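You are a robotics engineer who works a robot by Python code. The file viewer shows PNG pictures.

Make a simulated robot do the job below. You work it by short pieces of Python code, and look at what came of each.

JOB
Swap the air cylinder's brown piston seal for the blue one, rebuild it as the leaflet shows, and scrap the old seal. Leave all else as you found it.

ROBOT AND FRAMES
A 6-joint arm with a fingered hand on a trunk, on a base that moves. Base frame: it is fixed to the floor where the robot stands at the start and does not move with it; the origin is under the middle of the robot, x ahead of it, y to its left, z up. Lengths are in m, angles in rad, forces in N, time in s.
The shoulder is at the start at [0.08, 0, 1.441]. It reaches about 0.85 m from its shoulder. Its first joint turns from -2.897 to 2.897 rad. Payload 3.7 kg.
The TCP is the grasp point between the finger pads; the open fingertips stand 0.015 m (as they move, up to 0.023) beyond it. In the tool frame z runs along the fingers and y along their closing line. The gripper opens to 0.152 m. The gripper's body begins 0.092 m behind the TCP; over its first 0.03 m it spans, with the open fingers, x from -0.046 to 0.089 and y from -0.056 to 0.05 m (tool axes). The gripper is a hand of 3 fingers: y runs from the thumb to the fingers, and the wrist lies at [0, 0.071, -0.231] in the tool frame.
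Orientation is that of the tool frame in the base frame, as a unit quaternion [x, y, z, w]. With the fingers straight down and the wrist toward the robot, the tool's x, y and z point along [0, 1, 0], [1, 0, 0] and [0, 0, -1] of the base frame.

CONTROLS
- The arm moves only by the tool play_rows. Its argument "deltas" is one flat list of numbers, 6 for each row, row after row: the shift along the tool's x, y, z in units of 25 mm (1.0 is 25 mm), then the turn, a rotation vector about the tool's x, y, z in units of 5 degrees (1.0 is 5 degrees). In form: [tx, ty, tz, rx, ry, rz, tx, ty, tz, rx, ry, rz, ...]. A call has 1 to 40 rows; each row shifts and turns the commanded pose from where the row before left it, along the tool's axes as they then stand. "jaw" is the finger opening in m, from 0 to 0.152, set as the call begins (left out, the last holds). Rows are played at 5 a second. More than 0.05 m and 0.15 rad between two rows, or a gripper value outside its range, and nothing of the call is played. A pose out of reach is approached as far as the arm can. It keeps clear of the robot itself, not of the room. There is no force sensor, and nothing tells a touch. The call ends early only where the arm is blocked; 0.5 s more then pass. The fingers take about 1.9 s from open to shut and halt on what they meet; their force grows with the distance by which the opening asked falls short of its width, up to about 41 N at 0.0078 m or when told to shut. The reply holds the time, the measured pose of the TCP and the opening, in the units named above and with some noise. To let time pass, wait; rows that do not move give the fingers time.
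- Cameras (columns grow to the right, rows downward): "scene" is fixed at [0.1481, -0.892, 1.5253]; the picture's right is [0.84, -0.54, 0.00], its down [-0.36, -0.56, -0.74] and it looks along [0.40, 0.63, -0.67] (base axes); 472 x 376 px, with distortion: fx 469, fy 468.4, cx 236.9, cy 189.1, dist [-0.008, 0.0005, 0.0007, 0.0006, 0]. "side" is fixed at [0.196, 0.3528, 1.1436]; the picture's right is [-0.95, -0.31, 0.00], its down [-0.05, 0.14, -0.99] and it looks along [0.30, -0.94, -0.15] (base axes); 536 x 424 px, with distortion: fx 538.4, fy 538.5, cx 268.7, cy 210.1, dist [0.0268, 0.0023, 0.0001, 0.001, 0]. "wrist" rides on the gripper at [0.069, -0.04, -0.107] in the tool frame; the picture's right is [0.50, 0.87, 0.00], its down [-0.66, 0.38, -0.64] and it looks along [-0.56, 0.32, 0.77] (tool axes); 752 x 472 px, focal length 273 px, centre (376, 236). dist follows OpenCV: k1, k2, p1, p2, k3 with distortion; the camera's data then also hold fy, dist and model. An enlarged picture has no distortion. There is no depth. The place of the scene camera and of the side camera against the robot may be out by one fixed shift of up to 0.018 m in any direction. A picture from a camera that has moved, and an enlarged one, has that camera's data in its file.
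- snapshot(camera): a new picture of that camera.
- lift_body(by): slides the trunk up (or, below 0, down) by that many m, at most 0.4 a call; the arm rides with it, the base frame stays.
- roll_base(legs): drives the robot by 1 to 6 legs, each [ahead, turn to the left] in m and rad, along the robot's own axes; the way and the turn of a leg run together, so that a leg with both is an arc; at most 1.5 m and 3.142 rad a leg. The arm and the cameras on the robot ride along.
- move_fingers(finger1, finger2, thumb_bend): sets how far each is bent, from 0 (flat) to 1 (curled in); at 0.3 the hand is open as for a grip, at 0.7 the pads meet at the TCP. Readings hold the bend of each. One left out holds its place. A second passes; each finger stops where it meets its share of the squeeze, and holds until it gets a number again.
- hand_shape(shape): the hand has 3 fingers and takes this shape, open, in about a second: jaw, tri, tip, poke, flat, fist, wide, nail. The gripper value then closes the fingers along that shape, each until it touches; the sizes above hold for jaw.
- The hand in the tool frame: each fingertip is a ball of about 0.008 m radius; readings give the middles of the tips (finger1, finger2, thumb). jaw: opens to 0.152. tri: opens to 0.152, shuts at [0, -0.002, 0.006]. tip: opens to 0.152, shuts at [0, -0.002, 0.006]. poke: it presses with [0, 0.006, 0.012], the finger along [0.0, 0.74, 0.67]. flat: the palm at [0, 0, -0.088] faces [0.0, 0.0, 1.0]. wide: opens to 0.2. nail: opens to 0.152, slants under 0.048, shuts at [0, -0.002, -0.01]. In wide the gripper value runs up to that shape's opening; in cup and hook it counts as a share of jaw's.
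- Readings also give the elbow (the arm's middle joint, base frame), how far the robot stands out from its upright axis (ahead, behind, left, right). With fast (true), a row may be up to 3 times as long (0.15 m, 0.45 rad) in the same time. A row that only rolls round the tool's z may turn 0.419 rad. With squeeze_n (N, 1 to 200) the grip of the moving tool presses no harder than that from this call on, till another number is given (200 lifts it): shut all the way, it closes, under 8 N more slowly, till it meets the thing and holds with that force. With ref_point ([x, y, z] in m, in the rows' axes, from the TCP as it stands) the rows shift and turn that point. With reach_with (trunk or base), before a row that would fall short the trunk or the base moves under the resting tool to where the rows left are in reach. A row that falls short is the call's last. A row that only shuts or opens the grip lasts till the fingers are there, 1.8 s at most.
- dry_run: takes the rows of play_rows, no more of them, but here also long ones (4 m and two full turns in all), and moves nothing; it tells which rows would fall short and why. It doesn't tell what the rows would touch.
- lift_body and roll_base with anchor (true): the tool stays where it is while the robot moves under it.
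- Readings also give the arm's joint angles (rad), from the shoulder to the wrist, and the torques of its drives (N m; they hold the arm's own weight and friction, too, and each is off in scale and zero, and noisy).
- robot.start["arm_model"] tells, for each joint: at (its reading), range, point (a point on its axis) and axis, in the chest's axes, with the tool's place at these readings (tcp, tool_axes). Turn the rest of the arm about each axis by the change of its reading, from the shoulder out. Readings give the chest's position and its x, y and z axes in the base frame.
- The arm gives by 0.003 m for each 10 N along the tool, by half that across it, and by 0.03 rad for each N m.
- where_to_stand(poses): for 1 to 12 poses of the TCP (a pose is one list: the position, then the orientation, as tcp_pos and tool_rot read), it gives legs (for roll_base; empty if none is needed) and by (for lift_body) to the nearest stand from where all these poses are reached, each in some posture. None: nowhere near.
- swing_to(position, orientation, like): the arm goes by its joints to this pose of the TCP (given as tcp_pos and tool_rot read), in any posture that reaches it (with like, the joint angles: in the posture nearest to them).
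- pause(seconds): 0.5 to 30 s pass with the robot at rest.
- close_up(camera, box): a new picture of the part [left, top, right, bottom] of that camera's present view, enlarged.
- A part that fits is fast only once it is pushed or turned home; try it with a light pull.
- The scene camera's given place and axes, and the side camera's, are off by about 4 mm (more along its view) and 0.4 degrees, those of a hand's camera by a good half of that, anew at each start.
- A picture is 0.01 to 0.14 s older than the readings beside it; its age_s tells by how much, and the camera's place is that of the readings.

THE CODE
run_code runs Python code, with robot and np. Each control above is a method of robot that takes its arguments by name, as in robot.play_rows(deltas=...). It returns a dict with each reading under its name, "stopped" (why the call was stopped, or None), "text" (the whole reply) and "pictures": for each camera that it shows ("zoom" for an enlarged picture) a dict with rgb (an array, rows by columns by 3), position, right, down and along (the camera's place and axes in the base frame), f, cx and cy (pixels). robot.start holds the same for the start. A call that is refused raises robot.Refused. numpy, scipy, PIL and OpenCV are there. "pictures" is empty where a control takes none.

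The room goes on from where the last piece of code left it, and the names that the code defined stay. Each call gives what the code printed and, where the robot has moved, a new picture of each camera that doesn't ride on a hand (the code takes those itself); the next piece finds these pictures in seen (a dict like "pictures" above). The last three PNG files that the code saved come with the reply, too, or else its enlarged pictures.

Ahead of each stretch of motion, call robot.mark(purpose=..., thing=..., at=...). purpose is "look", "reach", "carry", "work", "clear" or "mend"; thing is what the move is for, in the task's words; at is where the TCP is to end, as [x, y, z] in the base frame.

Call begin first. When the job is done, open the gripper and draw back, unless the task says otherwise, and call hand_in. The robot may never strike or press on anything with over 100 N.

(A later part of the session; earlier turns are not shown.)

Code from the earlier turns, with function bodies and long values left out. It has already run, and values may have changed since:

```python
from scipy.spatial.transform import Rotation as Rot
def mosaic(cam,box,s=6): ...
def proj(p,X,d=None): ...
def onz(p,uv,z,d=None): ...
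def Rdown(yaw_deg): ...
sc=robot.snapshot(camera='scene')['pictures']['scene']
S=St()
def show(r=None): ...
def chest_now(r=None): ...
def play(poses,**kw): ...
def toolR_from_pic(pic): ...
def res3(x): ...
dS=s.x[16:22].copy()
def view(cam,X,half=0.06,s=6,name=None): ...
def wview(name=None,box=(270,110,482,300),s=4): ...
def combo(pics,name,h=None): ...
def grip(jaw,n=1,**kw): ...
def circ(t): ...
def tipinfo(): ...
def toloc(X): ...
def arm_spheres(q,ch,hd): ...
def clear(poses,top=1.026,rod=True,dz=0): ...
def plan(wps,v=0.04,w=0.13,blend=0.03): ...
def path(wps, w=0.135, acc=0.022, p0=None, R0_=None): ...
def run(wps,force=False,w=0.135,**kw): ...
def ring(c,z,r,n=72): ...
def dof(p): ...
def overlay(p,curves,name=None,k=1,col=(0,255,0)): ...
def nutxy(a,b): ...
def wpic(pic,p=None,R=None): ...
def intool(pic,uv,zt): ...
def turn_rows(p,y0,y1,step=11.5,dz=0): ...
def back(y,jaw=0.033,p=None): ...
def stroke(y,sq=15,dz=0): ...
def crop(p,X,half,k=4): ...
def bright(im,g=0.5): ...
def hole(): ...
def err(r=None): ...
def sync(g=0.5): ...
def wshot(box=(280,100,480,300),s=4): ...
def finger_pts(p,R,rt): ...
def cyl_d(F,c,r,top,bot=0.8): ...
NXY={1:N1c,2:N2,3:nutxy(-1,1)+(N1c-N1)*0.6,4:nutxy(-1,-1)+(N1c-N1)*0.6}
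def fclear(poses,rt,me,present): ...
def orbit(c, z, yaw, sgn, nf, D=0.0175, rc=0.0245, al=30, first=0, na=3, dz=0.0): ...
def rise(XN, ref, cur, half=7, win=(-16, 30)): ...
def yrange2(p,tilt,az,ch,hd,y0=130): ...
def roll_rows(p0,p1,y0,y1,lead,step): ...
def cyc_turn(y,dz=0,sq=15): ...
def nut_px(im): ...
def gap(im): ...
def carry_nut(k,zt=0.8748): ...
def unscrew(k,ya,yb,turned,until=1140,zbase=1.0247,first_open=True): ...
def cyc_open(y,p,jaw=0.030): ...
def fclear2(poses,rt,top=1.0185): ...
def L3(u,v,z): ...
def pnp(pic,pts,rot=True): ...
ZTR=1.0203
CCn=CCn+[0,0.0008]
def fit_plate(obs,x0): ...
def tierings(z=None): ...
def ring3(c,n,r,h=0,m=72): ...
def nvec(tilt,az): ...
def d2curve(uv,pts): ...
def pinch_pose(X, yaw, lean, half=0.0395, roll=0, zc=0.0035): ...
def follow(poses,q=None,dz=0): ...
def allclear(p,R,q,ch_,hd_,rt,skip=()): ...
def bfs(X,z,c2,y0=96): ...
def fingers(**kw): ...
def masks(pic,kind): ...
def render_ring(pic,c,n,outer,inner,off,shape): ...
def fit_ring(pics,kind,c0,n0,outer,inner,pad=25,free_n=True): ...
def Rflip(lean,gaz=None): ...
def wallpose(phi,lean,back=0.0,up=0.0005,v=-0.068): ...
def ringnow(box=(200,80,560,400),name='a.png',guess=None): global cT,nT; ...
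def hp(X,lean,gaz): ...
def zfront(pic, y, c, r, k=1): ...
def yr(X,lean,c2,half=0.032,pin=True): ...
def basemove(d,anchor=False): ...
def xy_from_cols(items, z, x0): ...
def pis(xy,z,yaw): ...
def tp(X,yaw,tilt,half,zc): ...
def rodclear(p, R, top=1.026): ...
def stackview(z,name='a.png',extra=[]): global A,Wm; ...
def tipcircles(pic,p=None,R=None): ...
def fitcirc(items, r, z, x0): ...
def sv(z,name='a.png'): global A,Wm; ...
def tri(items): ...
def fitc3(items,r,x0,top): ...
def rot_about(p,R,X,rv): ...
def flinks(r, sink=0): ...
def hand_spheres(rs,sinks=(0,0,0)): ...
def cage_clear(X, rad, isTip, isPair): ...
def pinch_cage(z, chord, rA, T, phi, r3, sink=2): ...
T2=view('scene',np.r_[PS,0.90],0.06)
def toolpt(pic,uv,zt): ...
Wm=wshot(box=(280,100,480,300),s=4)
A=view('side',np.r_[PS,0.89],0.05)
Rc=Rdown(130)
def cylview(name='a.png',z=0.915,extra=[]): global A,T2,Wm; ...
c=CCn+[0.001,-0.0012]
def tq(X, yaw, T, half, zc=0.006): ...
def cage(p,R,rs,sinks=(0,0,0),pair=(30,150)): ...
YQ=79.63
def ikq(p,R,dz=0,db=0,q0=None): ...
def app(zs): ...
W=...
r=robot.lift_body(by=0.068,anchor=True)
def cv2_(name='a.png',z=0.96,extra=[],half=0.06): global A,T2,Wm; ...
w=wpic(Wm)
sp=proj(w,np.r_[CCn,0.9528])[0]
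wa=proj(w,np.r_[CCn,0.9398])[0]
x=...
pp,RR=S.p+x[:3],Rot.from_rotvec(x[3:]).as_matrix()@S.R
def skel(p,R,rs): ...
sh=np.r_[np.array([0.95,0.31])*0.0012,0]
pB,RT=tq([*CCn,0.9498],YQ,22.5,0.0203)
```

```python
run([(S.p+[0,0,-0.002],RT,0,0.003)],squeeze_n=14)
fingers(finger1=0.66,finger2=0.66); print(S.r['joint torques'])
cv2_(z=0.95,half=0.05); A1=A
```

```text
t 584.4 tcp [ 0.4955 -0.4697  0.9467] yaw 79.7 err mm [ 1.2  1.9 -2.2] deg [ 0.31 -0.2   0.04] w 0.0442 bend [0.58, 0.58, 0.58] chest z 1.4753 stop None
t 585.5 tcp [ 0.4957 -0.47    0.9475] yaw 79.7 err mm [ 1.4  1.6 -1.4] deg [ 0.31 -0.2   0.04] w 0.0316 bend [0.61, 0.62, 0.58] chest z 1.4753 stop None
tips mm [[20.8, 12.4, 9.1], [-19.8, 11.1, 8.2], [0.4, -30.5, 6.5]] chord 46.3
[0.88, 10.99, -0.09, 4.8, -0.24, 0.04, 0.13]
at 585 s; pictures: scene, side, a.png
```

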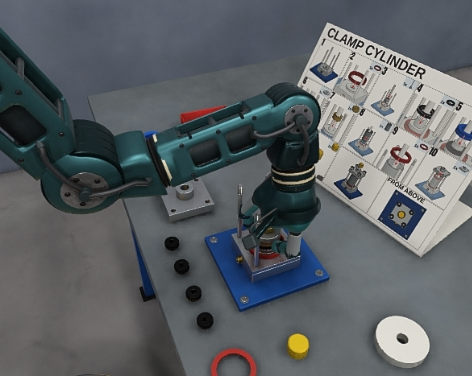

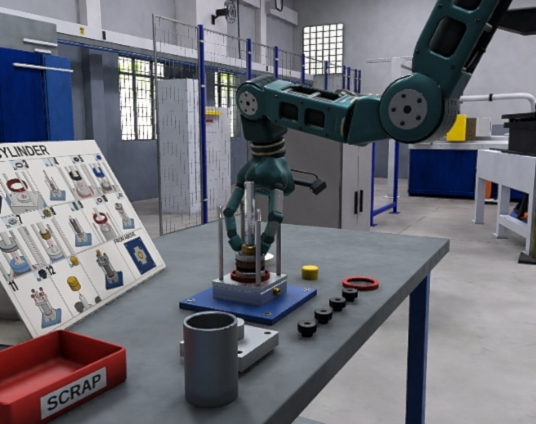

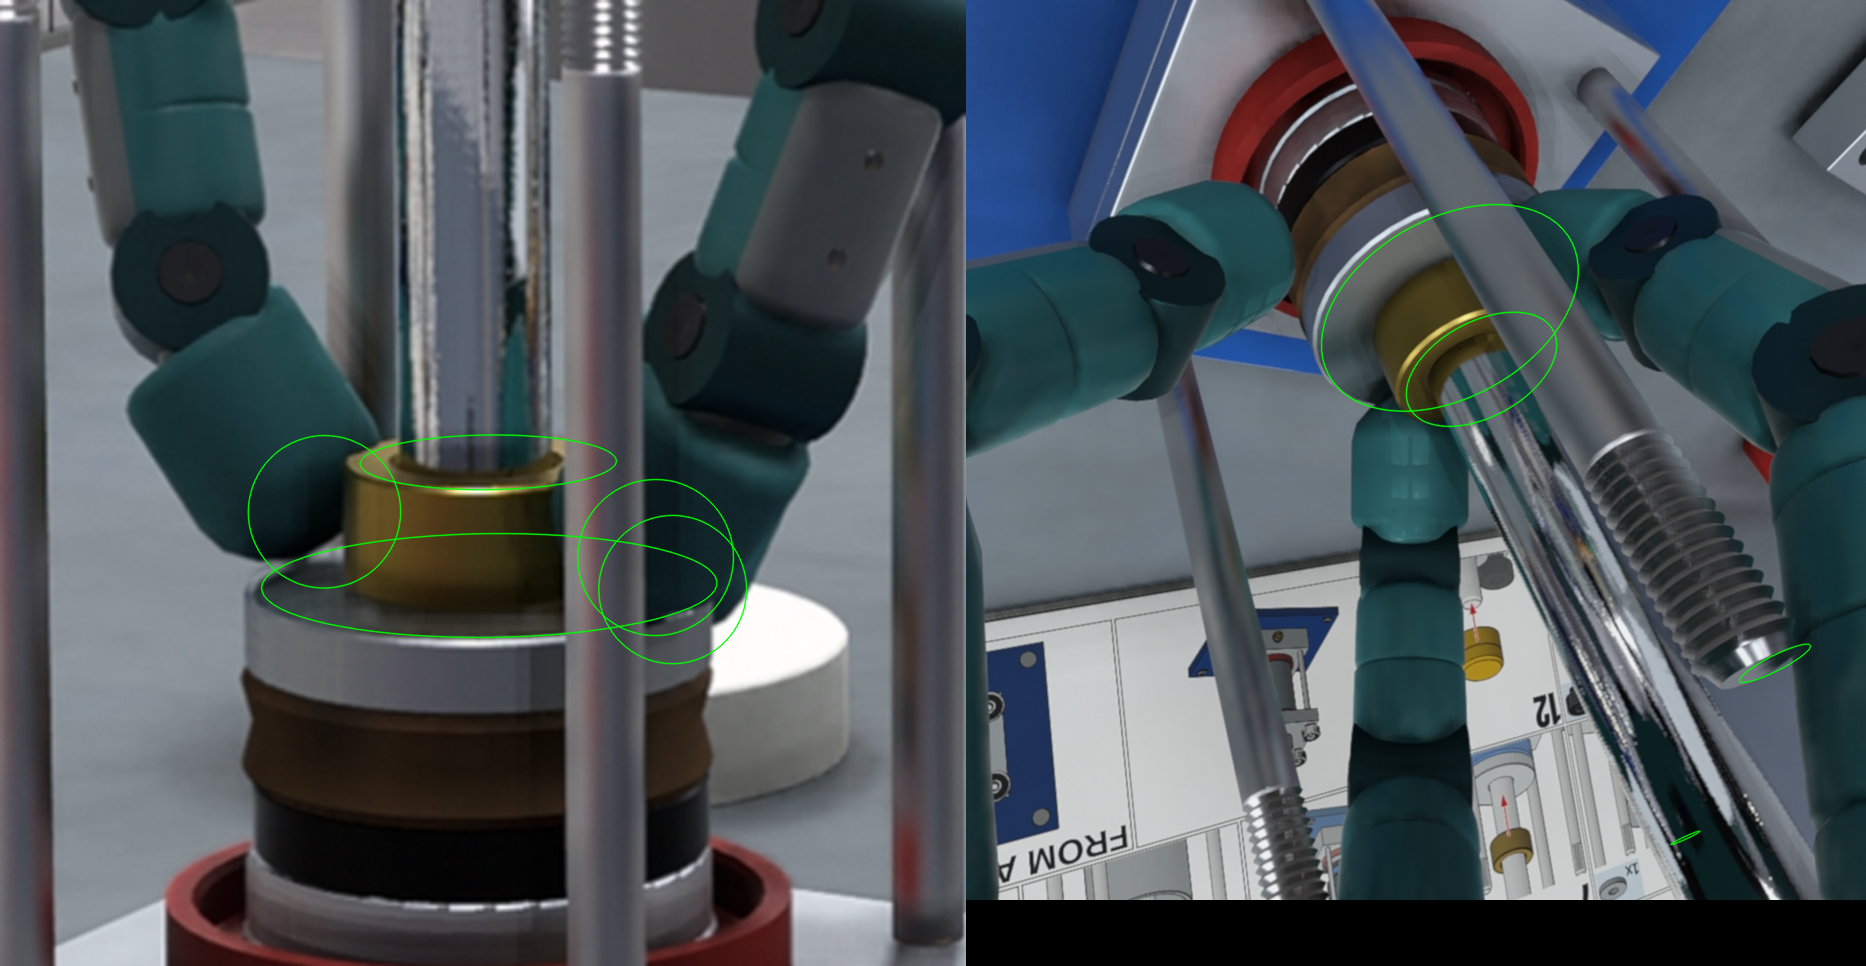

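```python
robot.mark(purpose='carry',thing='brass spacer',at=[float(S.p[0]),float(S.p[1]),1.08])
run([(S.p+[0,0,0.008],RT,0,0.003)]); print(S.r['joint torques'],S.r['fingertips'])
cv2_(z=0.945,half=0.05); A2=A
```

```text
t 586.4 tcp [ 0.4958 -0.4704  0.9532] yaw 79.7 err mm [ 1.5  1.2 -3.7] deg [ 0.06 -0.17  0.04] w 0.0315 bend [0.61, 0.62, 0.58] chest z 1.4752 stop None
[0.45, 13.34, -0.06, 6.38, 0.04, 0.02, 0.11] [[0.0208, 0.0124, 0.0091], [-0.0198, 0.0111, 0.0082], [0.0004, -0.0305, 0.0065]]
at 586 s; pictures: scene, side, a.png
```

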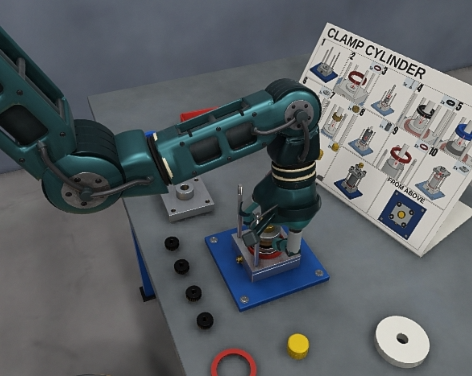

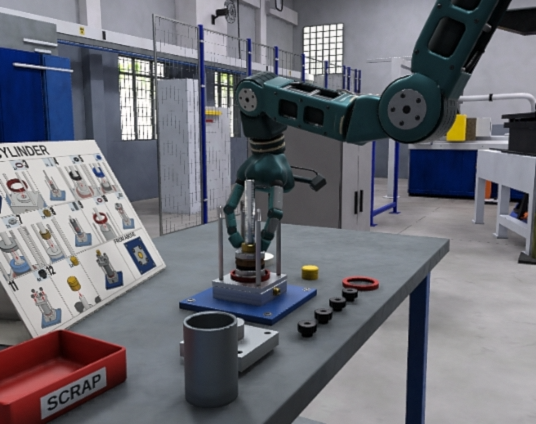

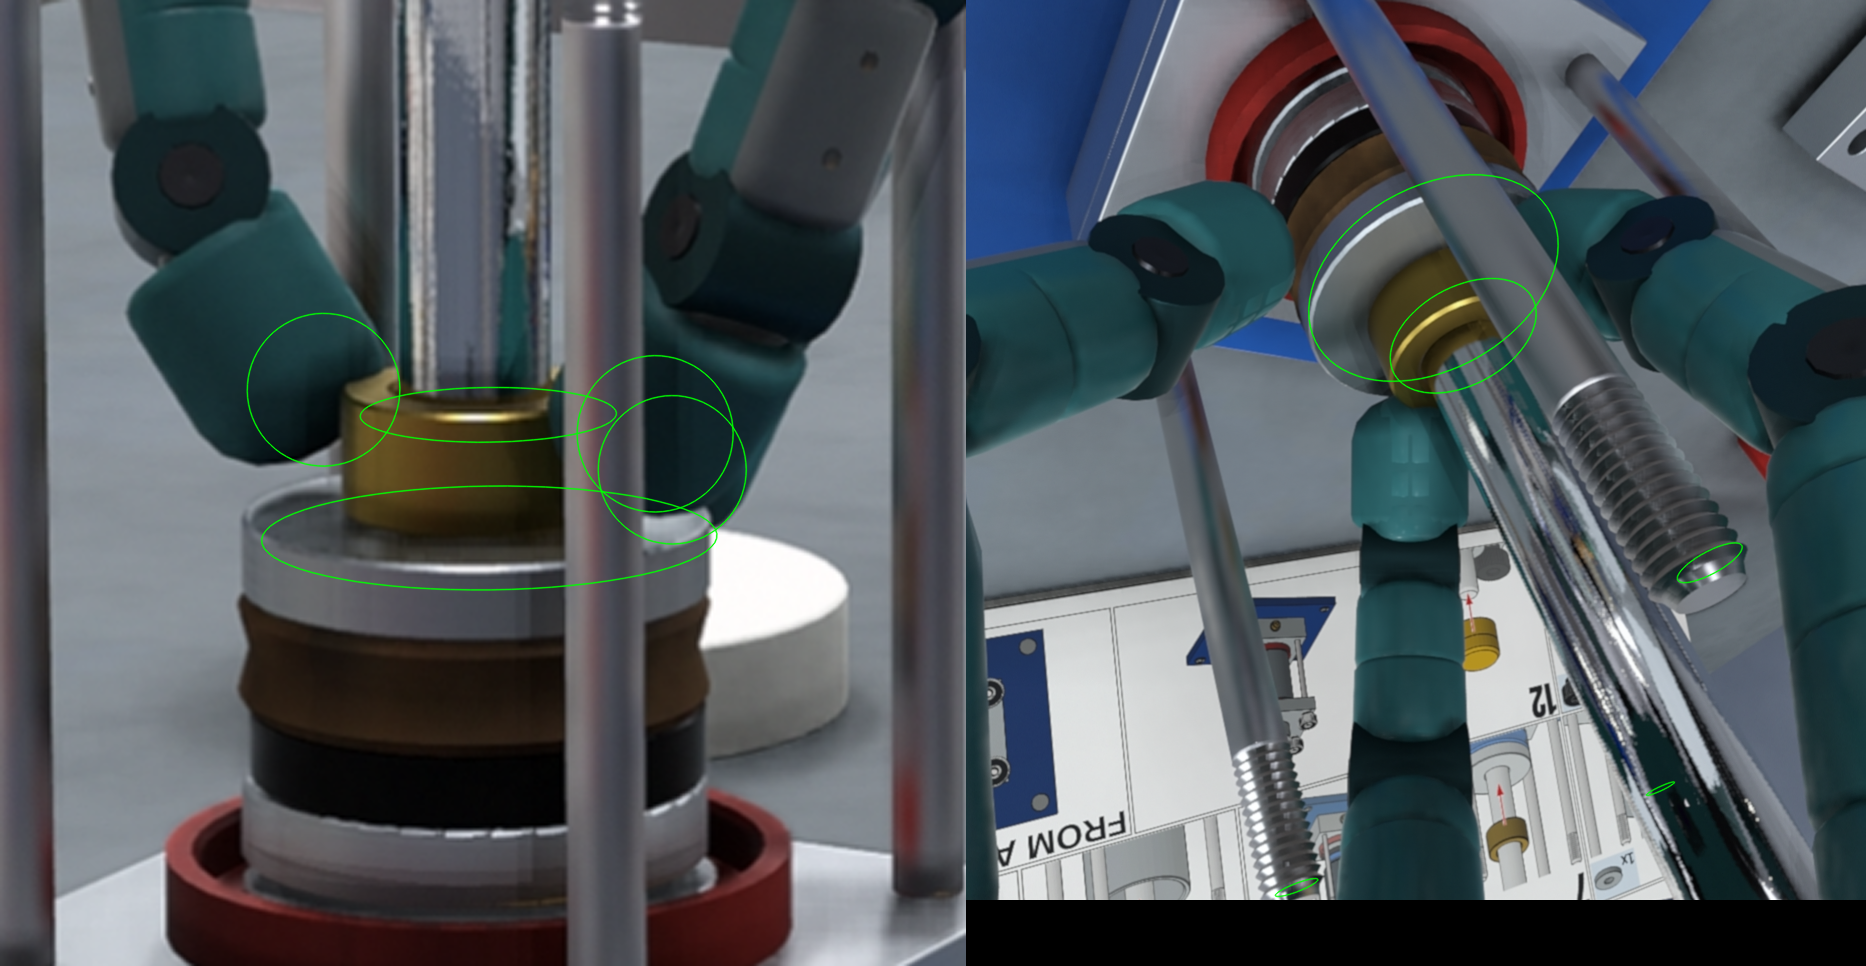

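```python
robot.mark(purpose='work',thing='piston',at=[float(S.p[0]),float(S.p[1]),0.945])
run([(S.p+[0,0,0.021],RT,0,0.008)],squeeze_n=18); print(S.r['joint torques'],S.r['fingertips'])
cv2_(z=0.945,half=0.06); A3=A
T2=view('scene',np.r_[CCn,0.92],0.05); overlay(T2,[ring(CCn,0.9035,0.009),ring(CCn,0.927,0.0235)],'b.png',k=2)
```

```text
t 587.5 tcp [ 0.4955 -0.4694  0.9759] yaw 79.9 err mm [ 1.2  2.2 -2. ] deg [ 0.17 -0.21  0.16] w 0.0257 bend [0.65, 0.66, 0.58] chest z 1.4752 stop None
[0.18, 12.61, 0.05, 4.97, 0.13, 0.11, 0.12] [[0.0142, 0.0077, 0.0084], [-0.0144, 0.0079, 0.007], [0.0004, -0.0305, 0.0065]]
at 587 s; pictures: scene, side, a.png, b.png
```

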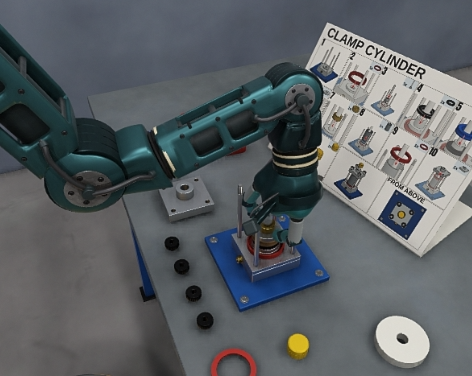

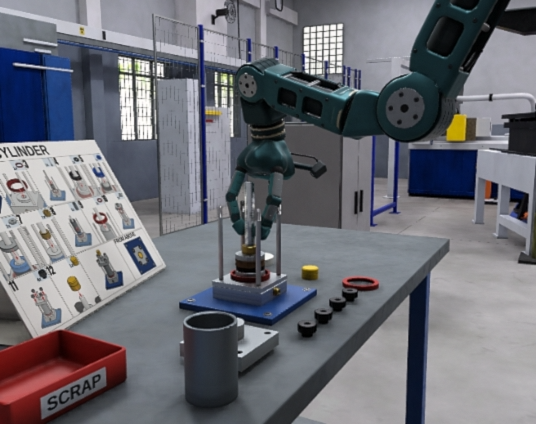

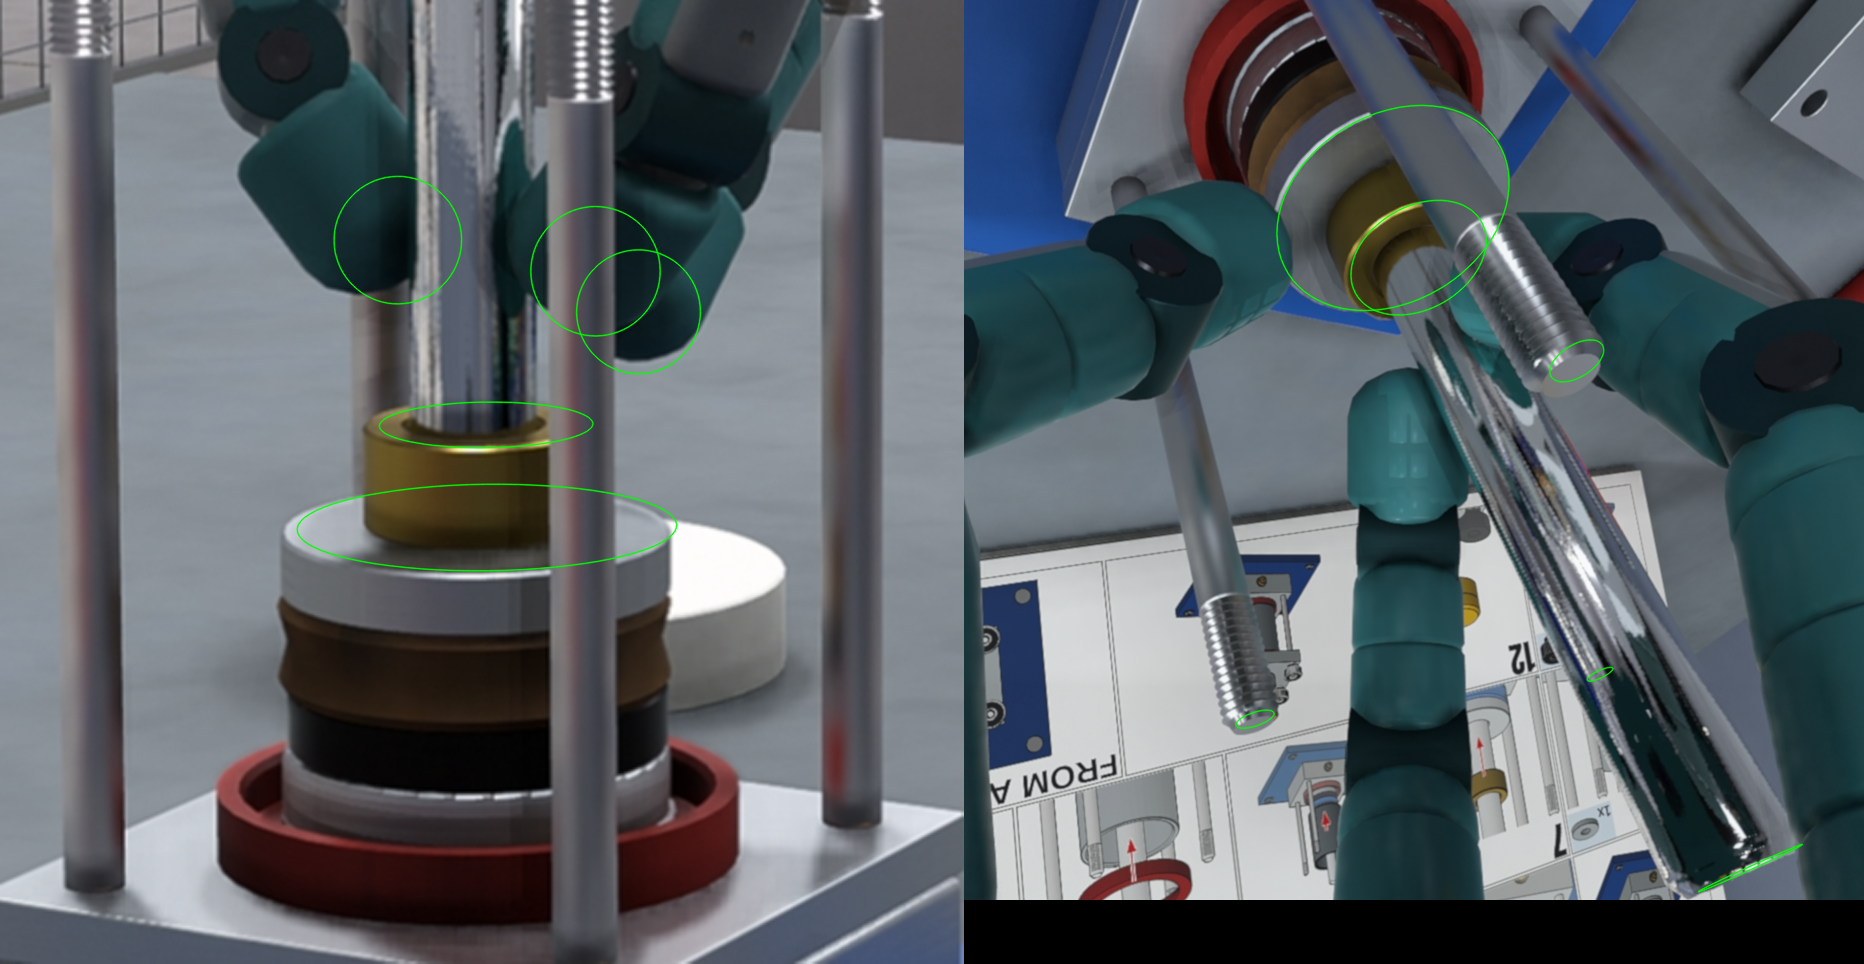

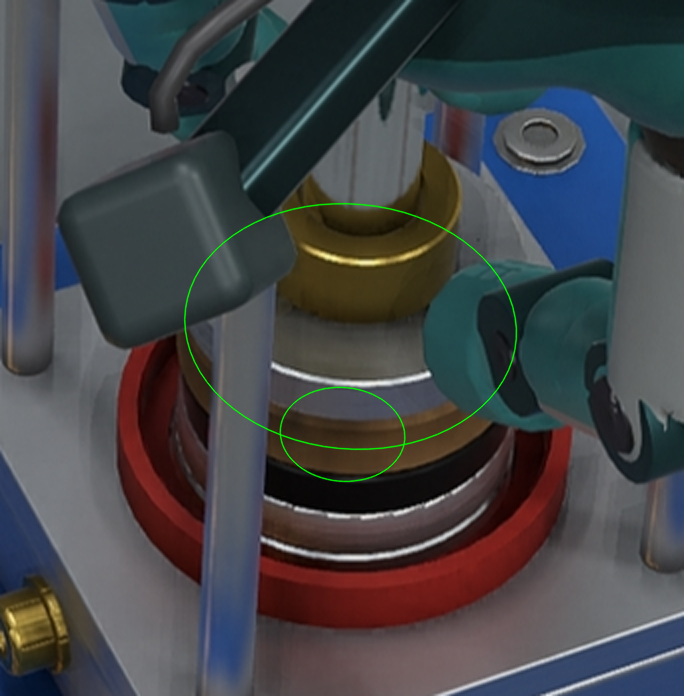

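```python
p1,_=tq([*CCn,0.9765],YQ,22.5,0.0138)
print(cage(p1,RT,(16,16,30),(2,2,0)),cage(p1-[0,0,0.008],RT,(16,16,30),(2,2,0)))
run([(p1,RT,0,0.004)],squeeze_n=36)
fingers(finger1=0.72,finger2=0.72); print(S.r['joint torques'])
run([(p1+[0,0,0.024],RT,0,0.010)]); print(S.r['joint torques'],S.r['fingertips'])
cv2_(z=0.945,half=0.06); A3=A
T2=view('scene',np.r_[CCn,0.92],0.05); overlay(T2,[ring(CCn,0.9035,0.009),ring(CCn,0.927,0.0235)],'b.png',k=2)
```

```text
{'tie': 16.7, 'rod': -2.4, 'block': 54.7, 'gask': 46.2, 'plate': 86.4, 'table': 96.7, 'stack': 15.7} {'tie': 12.9, 'rod': -2.4, 'block': 46.7, 'gask': 38.2, 'plate': 78.4, 'table': 88.7, 'stack': 9.1}
t 588.2 tcp [ 0.4981 -0.4683  0.9762] yaw 79.9 err mm [ 3.2 -0.1 -2.8] deg [ 0.17 -0.21  0.16] w 0.0257 bend [0.65, 0.66, 0.58] chest z 1.4752 stop None
t 589.2 tcp [ 0.4974 -0.4686  0.9773] yaw 79.8 err mm [ 2.5 -0.4 -1.7] deg [ 0.28 -0.42 -0.01] w 0.0251 bend [0.65, 0.66, 0.58] chest z 1.4753 stop None
tips mm [[14.2, 7.7, 8.4], [-11.5, 6.6, 8.2], [0.4, -30.5, 6.5]] chord 39.0
[0.02, 10.63, -0.16, 5.0, 0.15, 0.01, 0.14]
t 590.1 tcp [ 0.4958 -0.4678  1.0016] yaw 79.8 err mm [ 0.9  0.4 -1.4] deg [ 0.15 -0.41  0.  ] w 0.0241 bend [0.66, 0.66, 0.58] chest z 1.4752 stop None
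[0.45, 12.74, -0.21, 5.82, 0.01, 0.04, 0.11] [[0.0134, 0.0077, 0.0084], [-0.0118, 0.007, 0.0083], [0.0004, -0.0305, 0.0065]]
at 590 s; pictures: scene, side, a.png, b.png
```

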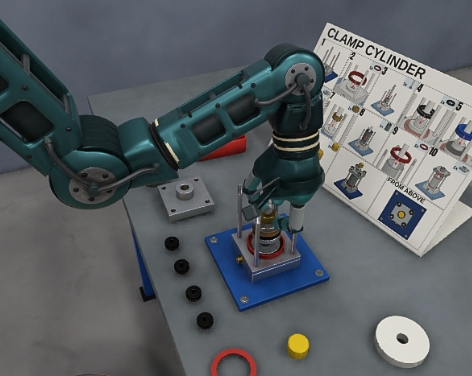

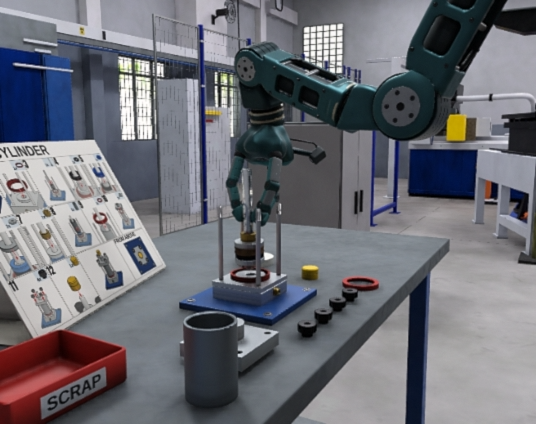

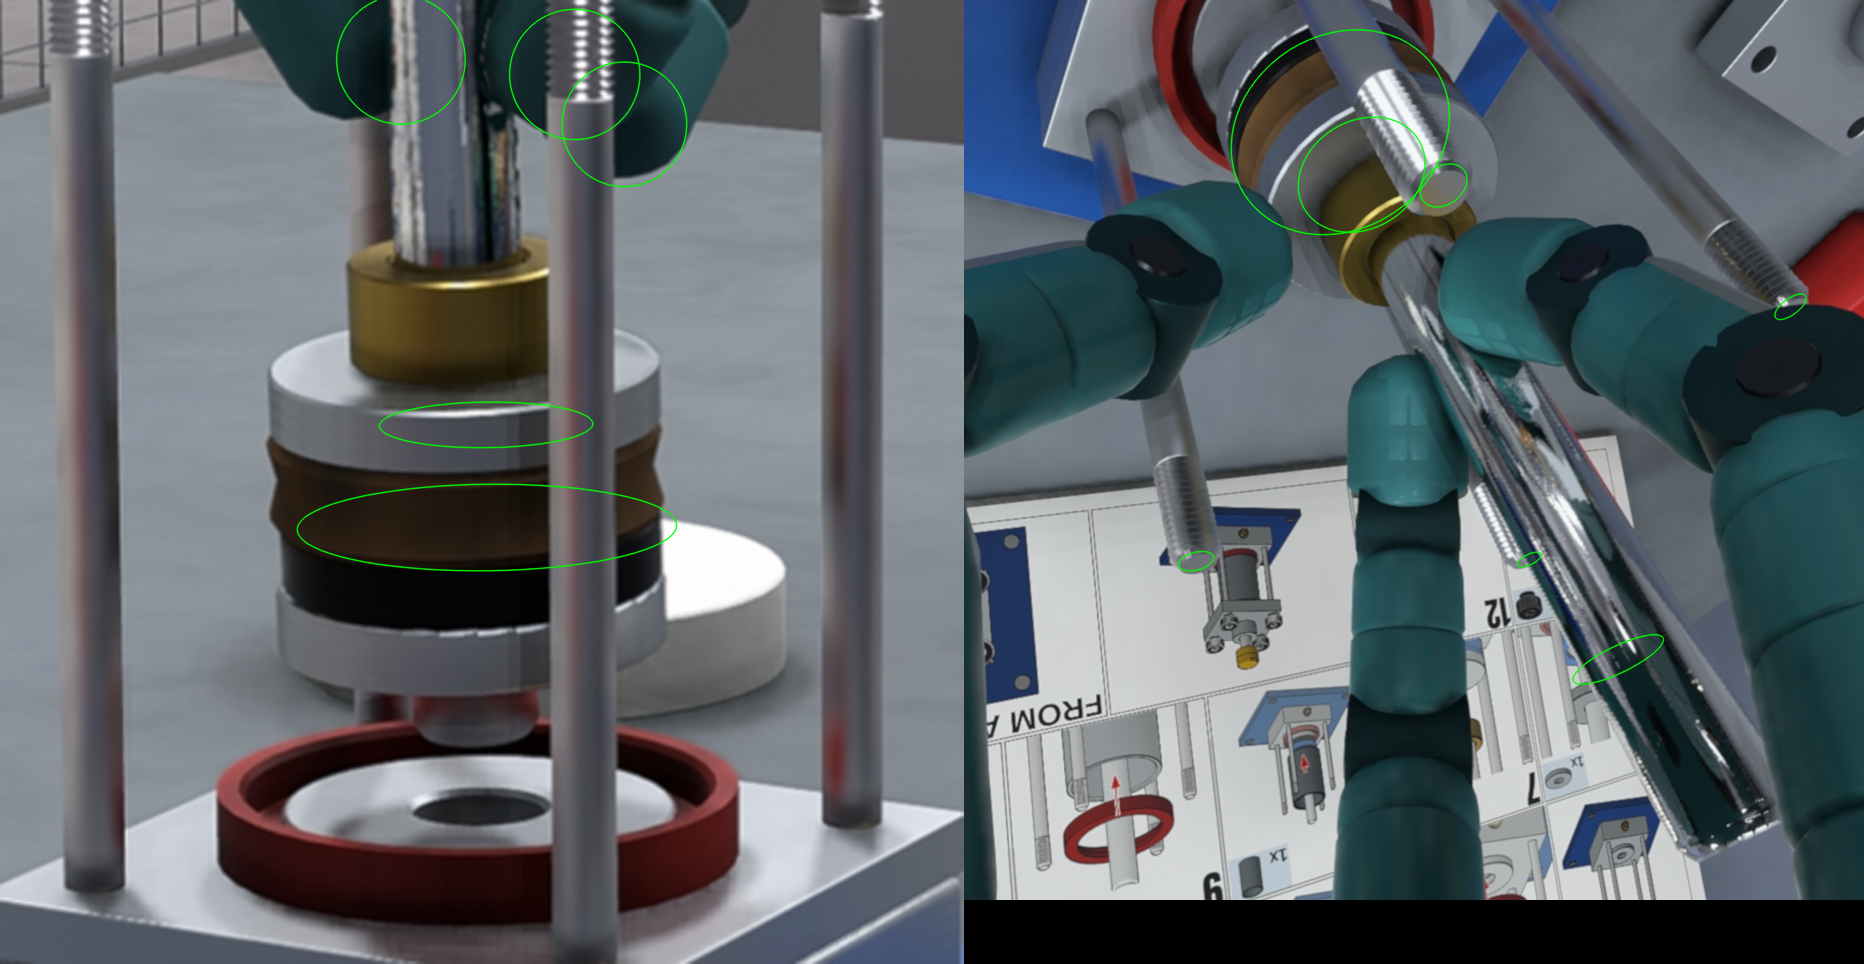

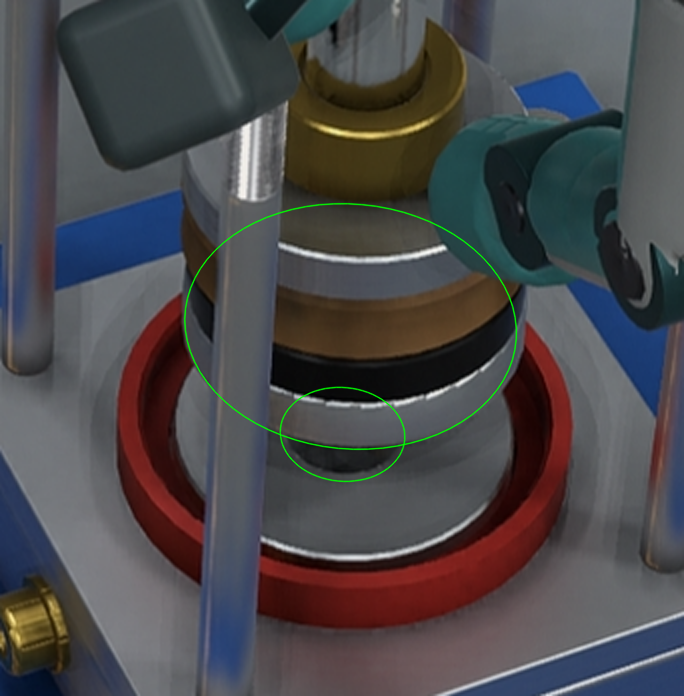

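```python
p2=S.p+[-0.0008,-0.0003,0]
run([(p2+[0,0,0.005],RT,0,0.006),(p2+[0,0,-0.020],RT,0,0.007),(p2+[0,0,-0.035],RT,0,0.004)]); print(S.r['joint torques'],S.r['fingertips'])
cv2_(z=0.945,half=0.06); A4=A
```

```text
t 592.4 tcp [ 0.4972 -0.4691  0.9704] yaw 79.9 err mm [ 3.1 -0.6  2.4] deg [ 0.51 -0.46  0.11] w 0.0217 bend [0.68, 0.67, 0.58] chest z 1.4758 stop None
[-1.13, 9.01, -0.22, 3.54, 0.42, 0.05, 0.17] [[0.0106, 0.006, 0.0062], [-0.0112, 0.0063, 0.0079], [0.0004, -0.0305, 0.0065]]
at 592 s; pictures: scene, side, a.png
```

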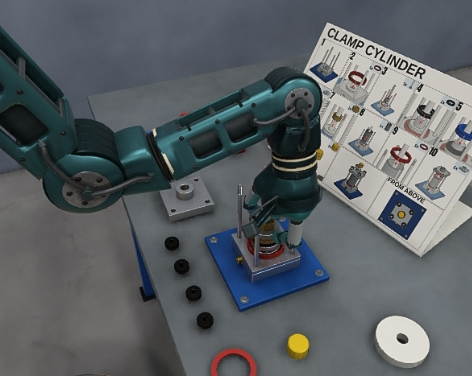

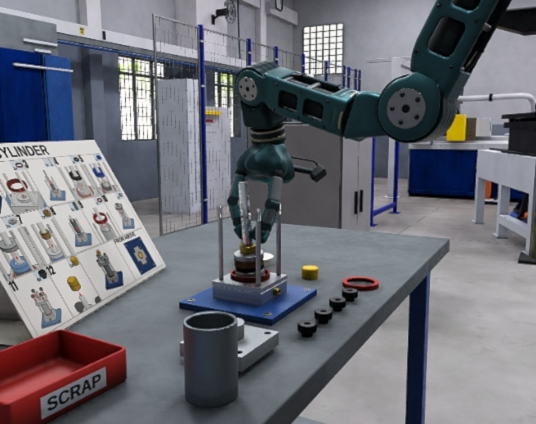

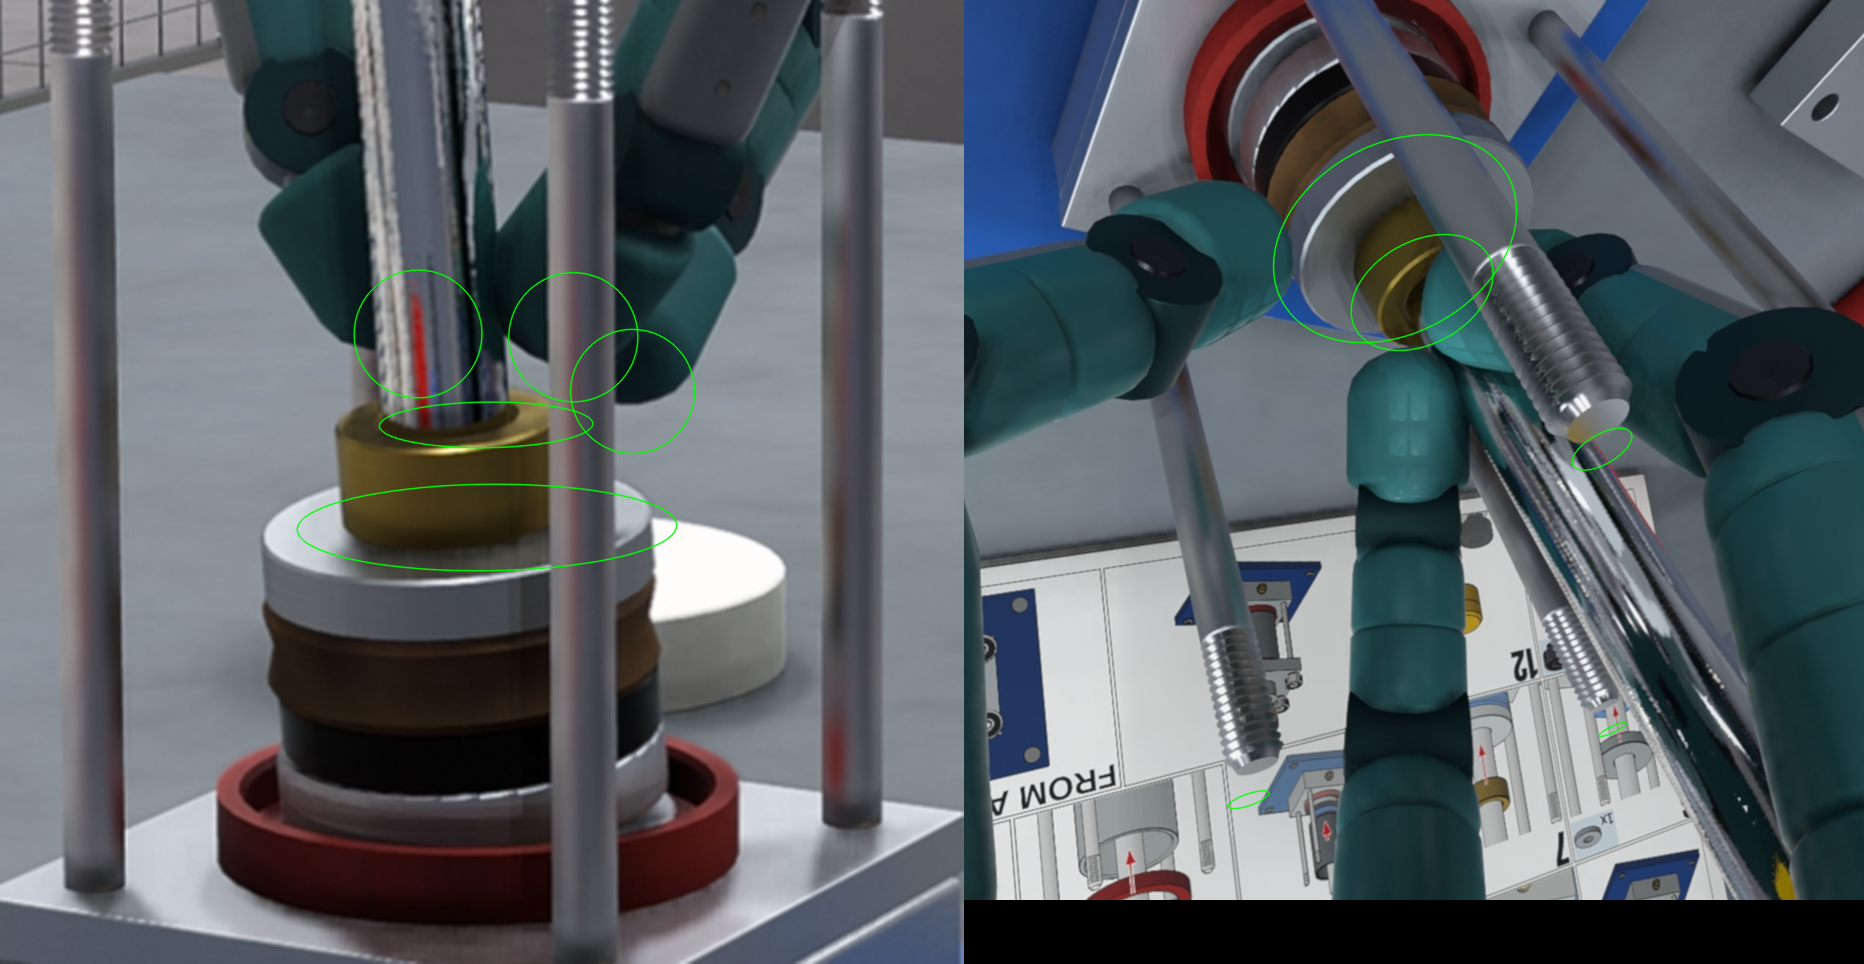

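```python
robot.mark(purpose='mend',thing='piston rod',at=[float(CCn[0]),float(CCn[1])-0.007,1.031])
play([(S.p+[0,0,0.003],RT),(S.p+[0,0,0.006],RT),(S.p+[0,0,0.008],RT)],jaw=0.034,squeeze_n=30); show()
Sc=mosaic('scene',[140,80,440,330],4)
def grid(us,vs,z=0.8557): return [np.array([L3(u,v,z) for v in (vs[0],vs[-1])]) for u in us]+[np.array([L3(u,v,z) for u in (us[0],us[-1])]) for v in vs]
st=robot.start['pictures']['scene']; st=dict(st,cam='scene')
overlay(st,grid([-0.1,0,0.1,0.2],[-0.1,0,0.1,0.2,0.3,0.4]),'a.png',k=3)
for nm,uv in (('leaf L',(268,146.5)),('leaf R',(420,256.5)),('bin',(196.5,161)),('bin',(246,152))): print(nm,toloc(onz(sc,np.array(uv),0.8557,dS)[None])[0].round(3))
for uv in ((204,238),(242,307),(329,274)): print('plate',toloc(onz(sc,np.array(uv),0.866,dS)[None])[0].round(3))
print('leaf top',[toloc(onz(sc,np.array((327,22)),z,dS)[None])[0].round(3) for z in (1.0,1.05,1.1)])
```

```text
t 593.5 tcp [ 0.4954 -0.4682  0.9739] yaw 79.8 err mm [ 1.3  0.3 -2.1] deg [ 0.3  -0.22  0.15] w 0.0371 bend [0.61, 0.61, 0.59] chest z 1.4759 stop None
leaf L [0.154 0.305 0.856]
leaf R [ 0.266 -0.101  0.856]
bin [-0.018  0.317  0.856]
bin [0.098 0.305 0.856]
plate [-0.085  0.083  0.866]
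plate [-0.079 -0.081  0.866]
plate [ 0.086 -0.078  0.866]
leaf top [array([0.459, 0.582, 1.   ]), array([0.389, 0.48 , 1.05 ]), array([0.32 , 0.378, 1.1  ])]
at 593 s; pictures: scene, side, a.png
```

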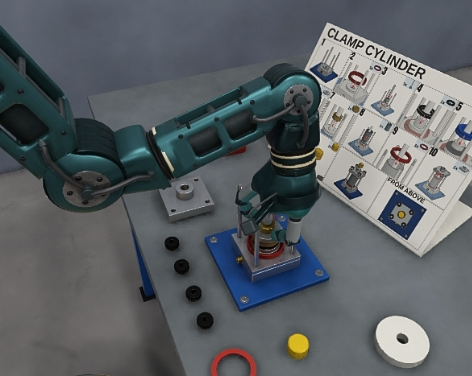

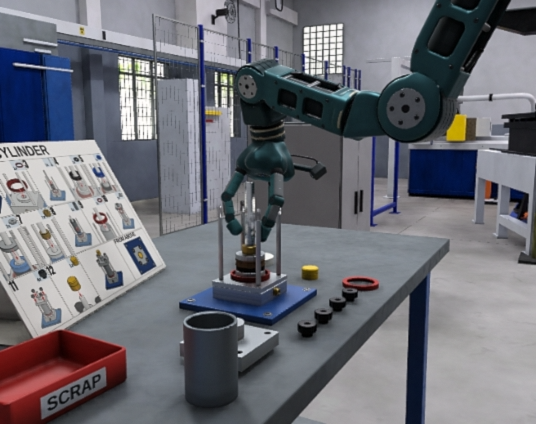

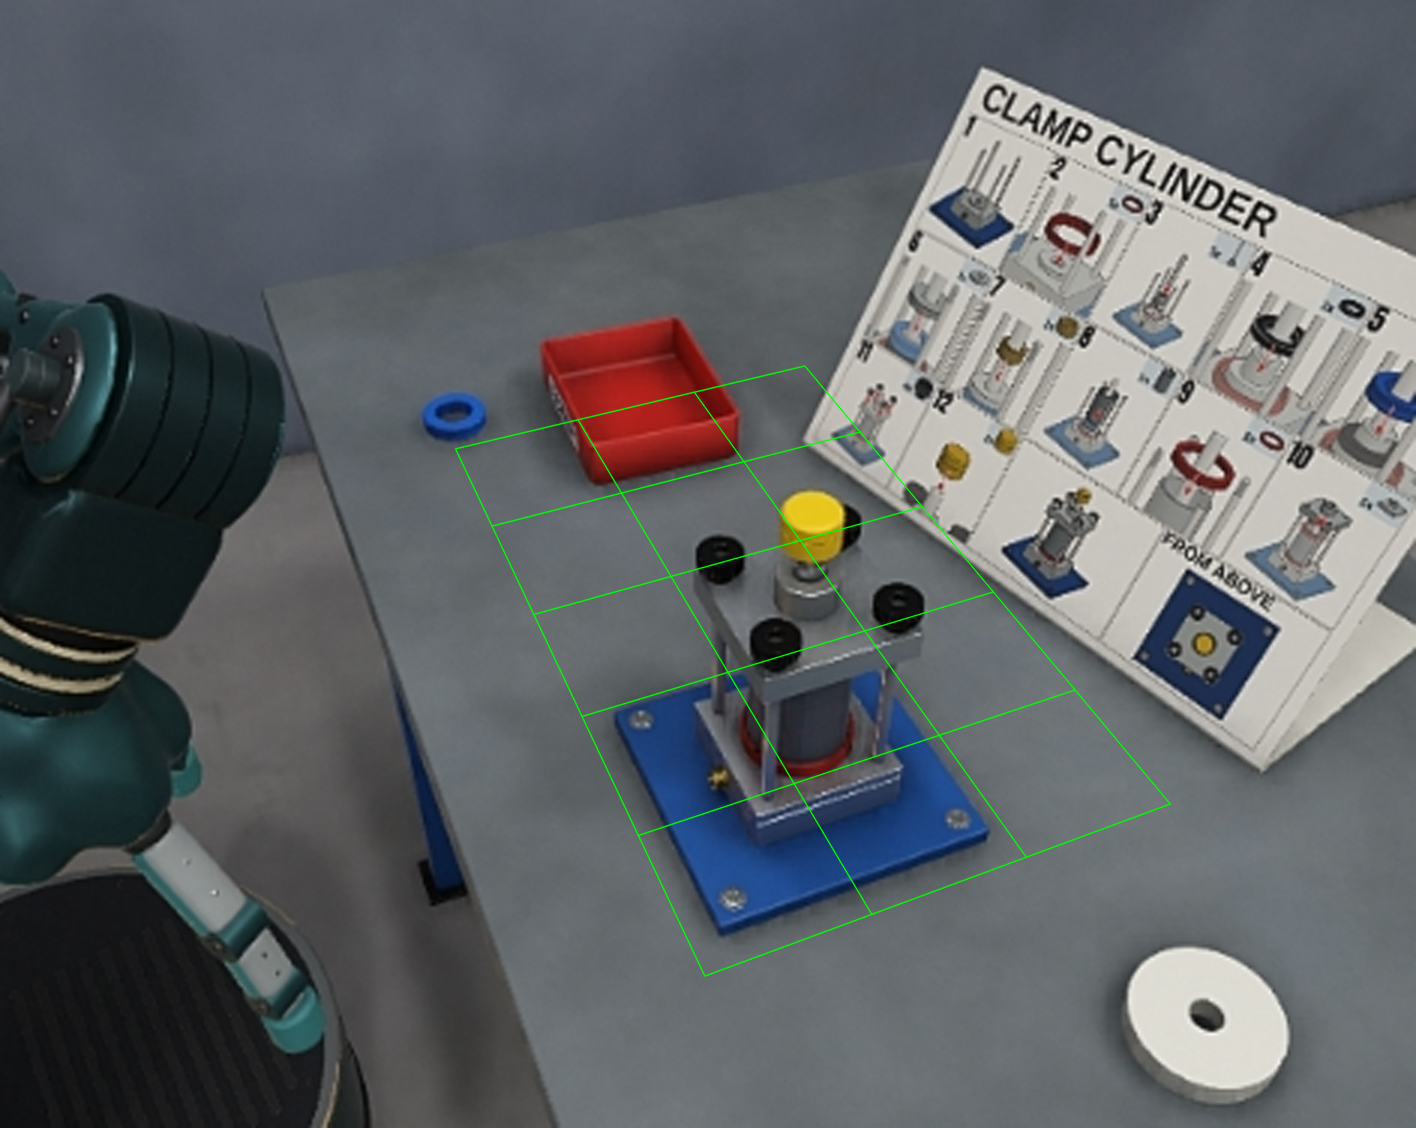

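```python
ch,hd=chest_now()
# outline of the piston (distance from axis, height over the stub's end), mm
PROF=np.array([(6.3,0),(7.5,1.2),(23,11.4),(23.5,12),(24.25,28.5),(24.25,39),(23.75,47),(7.5,164.5),(6.2,165.9)])/1000
def lay(thetas,hp,prof=PROF[:7]):
    # piston tips toward -s with no slip; returns (s,z) of the point hp up the axis
    out=[]; s0=0; prev=None
    for th in np.radians(np.arange(0,max(thetas)+0.25,0.25)):
        Q=np.array([[np.cos(th),-np.sin(th)],[np.sin(th),np.cos(th)]]); P=(prof*[-1,1])@Q.T; i=P[:,1].argmin()
        if prev is not None: s0+=prev[i,0]-P[i,0]
        prev=P; out.append((np.degrees(th),*(Q@[0,hp]+[s0,-P[i,1]])))
    out=np.array(out); return np.c_[np.interp(thetas,out[:,0],out[:,1]),np.interp(thetas,out[:,0],out[:,2])]
HP=0.1329
th=np.array([0,10,20,30,40,50,60,70,80,87]); print(lay(th,HP).round(4).tolist(),lay([87],0.1659))
UL=0.015; V0=0.256
for T in (0,-10,-15):
  for dz in (0,-0.03):
    o=[]
    for X in [np.r_[CCn,1.025],np.r_[CCn,1.06],L3(UL,0.12,1.05),L3(UL,V0,1.02),L3(UL,V0,0.989)]+[L3(UL,V0+s,0.8557+z) for s,z in lay([30,60,87],HP)]:
        q,e=ikq(*tq(X,YQ,T,0.0128),dz); o.append((round(float(e),3),round(float(q[5]),2)))
    print(T,dz,o)
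for dz in (0,-0.03,-0.06):
    o=[]
    for v in (0.207,0.16):
        R=Rdown(139.6); p=L3(UL,v+0.0175,0.886); q,e=ikq(p,R,dz); o.append((round(float(e),3),q.round(2)))
    print(dz,o)
```

```text
[[0.0, 0.1329], [-0.0232, 0.132], [-0.0458, 0.127], [-0.0673, 0.1182], [-0.087, 0.1079], [-0.1048, 0.0957], [-0.1203, 0.0808], [-0.1329, 0.0634], [-0.1423, 0.0441], [-0.1468, 0.0298]] [[-0.17976024  0.0315223 ]]
0 0 [(0.011, -2.01), (0.042, -2.01), (0.07, -2.01), (0.031, -2.01), (0.0, -1.98), (0.0, -2.0), (0.0, -1.89), (0.0, -1.7)]
0 -0.03 [(0.038, -2.01), (0.068, -2.01), (0.096, -2.01), (0.065, -2.01), (0.029, -2.01), (0.031, -2.01), (0.0, -1.98), (0.0, -1.81)]
-10 0 [(0.008, -2.01), (0.033, -2.01), (0.068, -2.01), (0.006, -2.01), (0.01, -1.9), (0.0, -2.0), (0.0, -1.9), (0.0, -1.7)]
-10 -0.03 [(0.029, -2.01), (0.052, -2.01), (0.089, -2.01), (0.051, -2.01), (0.004, -2.01), (0.032, -2.01), (0.0, -2.0), (0.0, -1.83)]
-15 0 [(0.007, -2.01), (0.028, -2.01), (0.067, -2.01), (0.013, -2.01), (0.027, -1.98), (0.0, -1.97), (0.0, -1.9), (0.003, -1.52)]
-15 -0.03 [(0.025, -2.01), (0.044, -2.01), (0.086, -2.01), (0.022, -2.01), (0.014, -2.0), (0.029, -2.01), (0.0, -2.0), (0.0, -1.83)]
0 [(0.0, array([-0.78,  0.48,  0.  ,  0.94, -0.69, -1.2 , -1.79])), (0.0, array([-0.69,  0.38,  0.  ,  1.12, -0.65, -1.2 , -1.91]))]
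-0.03 [(0.0, array([-0.78,  0.45,  0.  ,  1.1 , -0.66, -1.3 , -1.88])), (0.0, array([-0.69,  0.36,  0.  ,  1.26, -0.63, -1.3 , -1.99]))]
-0.06 [(0.0, array([-0.78,  0.44,  0.  ,  1.23, -0.64, -1.4 , -1.95])), (0.0, array([-0.69,  0.36,  0.  ,  1.37, -0.61, -1.39, -2.06]))]
at 593 s; pictures: none, as the robot has not moved
```

```python
HP=0.1409; TL=-10
pP,RP=tq([*CCn,1.033],118,TL,0.0128)
W=[(*tq([*CCn,1.012],YQ+3,18,0.016),0.008,0.02),(*tq([*CCn,1.036],100,4,0.0128),0.006,0.02),(pP,RP,0,0.01)]
pl=path(W)
for (p,R),(q,e) in zip(pl,follow(pl)): print(p.round(3),round(e,4),q[5].round(2),cage(p,R,(32,32,32)))
for X,y in ((np.r_[CCn,1.063],118),(L3(0,0.09,1.06),122),(L3(UL,0.2,1.04),105),(L3(UL,0.26,1.0),85)): print(round(ikq(*tq(X,y,TL,0.0128))[1],4))
```

```text
[ 0.495 -0.469  0.992] 0.0 -1.91 {'tie': 13.2, 'rod': 11.9, 'block': 68.4, 'gask': 60.1, 'plate': 100.1, 'table': 110.4, 'stack': 29.3}
[ 0.495 -0.469  1.011] 0.0 -1.96 {'tie': 12.1, 'rod': 12.1, 'block': 87.8, 'gask': 79.5, 'plate': 119.5, 'table': 129.8, 'stack': 48.0}
[ 0.496 -0.469  1.022] 0.0 -1.96 {'tie': 10.3, 'rod': 12.2, 'block': 101.0, 'gask': 92.7, 'plate': 132.7, 'table': 143.0, 'stack': 60.8}
[ 0.497 -0.468  1.031] 0.0 -1.93 {'tie': 10.3, 'rod': 12.4, 'block': 112.1, 'gask': 103.8, 'plate': 143.8, 'table': 154.1, 'stack': 71.7}
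[ 0.498 -0.467  1.038] 0.0 -1.9 {'tie': 10.9, 'rod': 12.7, 'block': 122.0, 'gask': 113.6, 'plate': 153.7, 'table': 164.0, 'stack': 81.4}
[ 0.498 -0.466  1.04 ] 0.0 -1.83 {'tie': 10.4, 'rod': 12.7, 'block': 126.6, 'gask': 118.2, 'plate': 158.3, 'table': 168.6, 'stack': 85.9}
[ 0.499 -0.465  1.04 ] 0.0 -1.76 {'tie': 10.6, 'rod': 12.8, 'block': 126.2, 'gask': 117.6, 'plate': 157.9, 'table': 168.2, 'stack': 89.0}
[ 0.499 -0.465  1.04 ] 0.0 -1.67 {'tie': 10.9, 'rod': 12.8, 'block': 125.1, 'gask': 116.5, 'plate': 156.8, 'table': 167.1, 'stack': 91.3}
[ 0.5   -0.464  1.04 ] 0.0 -1.64 {'tie': 10.8, 'rod': 12.8, 'block': 124.5, 'gask': 115.9, 'plate': 156.2, 'table': 166.5, 'stack': 92.2}
0.0
0.0
0.0
0.0
at 593 s; pictures: none, as the robot has not moved
```

```python
robot.mark(purpose='reach',thing='piston rod',at=[float(a) for a in pP])
run(W,jaw=0.048,squeeze_n=34); tipinfo()
def topview(name='a.png',z=1.035):
    global A,Wm
    A=view('side',np.r_[CCn,z],0.055); Wm=wshot(box=(230,40,530,340),s=3)
    cv_=[ring(CCn,1.058,0.0062),ring(CCn,0.9528,0.0133)]+tierings()
    combo([overlay(A,[a+sh for a in cv_+tipcircles(A)],k=2),overlay(wpic(Wm),cv_)],name)
topview()
```

```text
t 595.6 tcp [ 0.5    -0.4629  1.0384] yaw 118.1 err mm [ 0.4  1.3 -1.8] deg [0.28 0.09 0.11] w 0.047 bend [0.58, 0.57, 0.58] chest z 1.4753 stop None
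tips r [32.4 32.1 31.9] z [5.9 6.9 6.4] centre(tool) [0.2 0.2] R 32.1 world(cmd) [ 0.4998 -0.4651  1.0339]
at 596 s; pictures: scene, side, a.png
```

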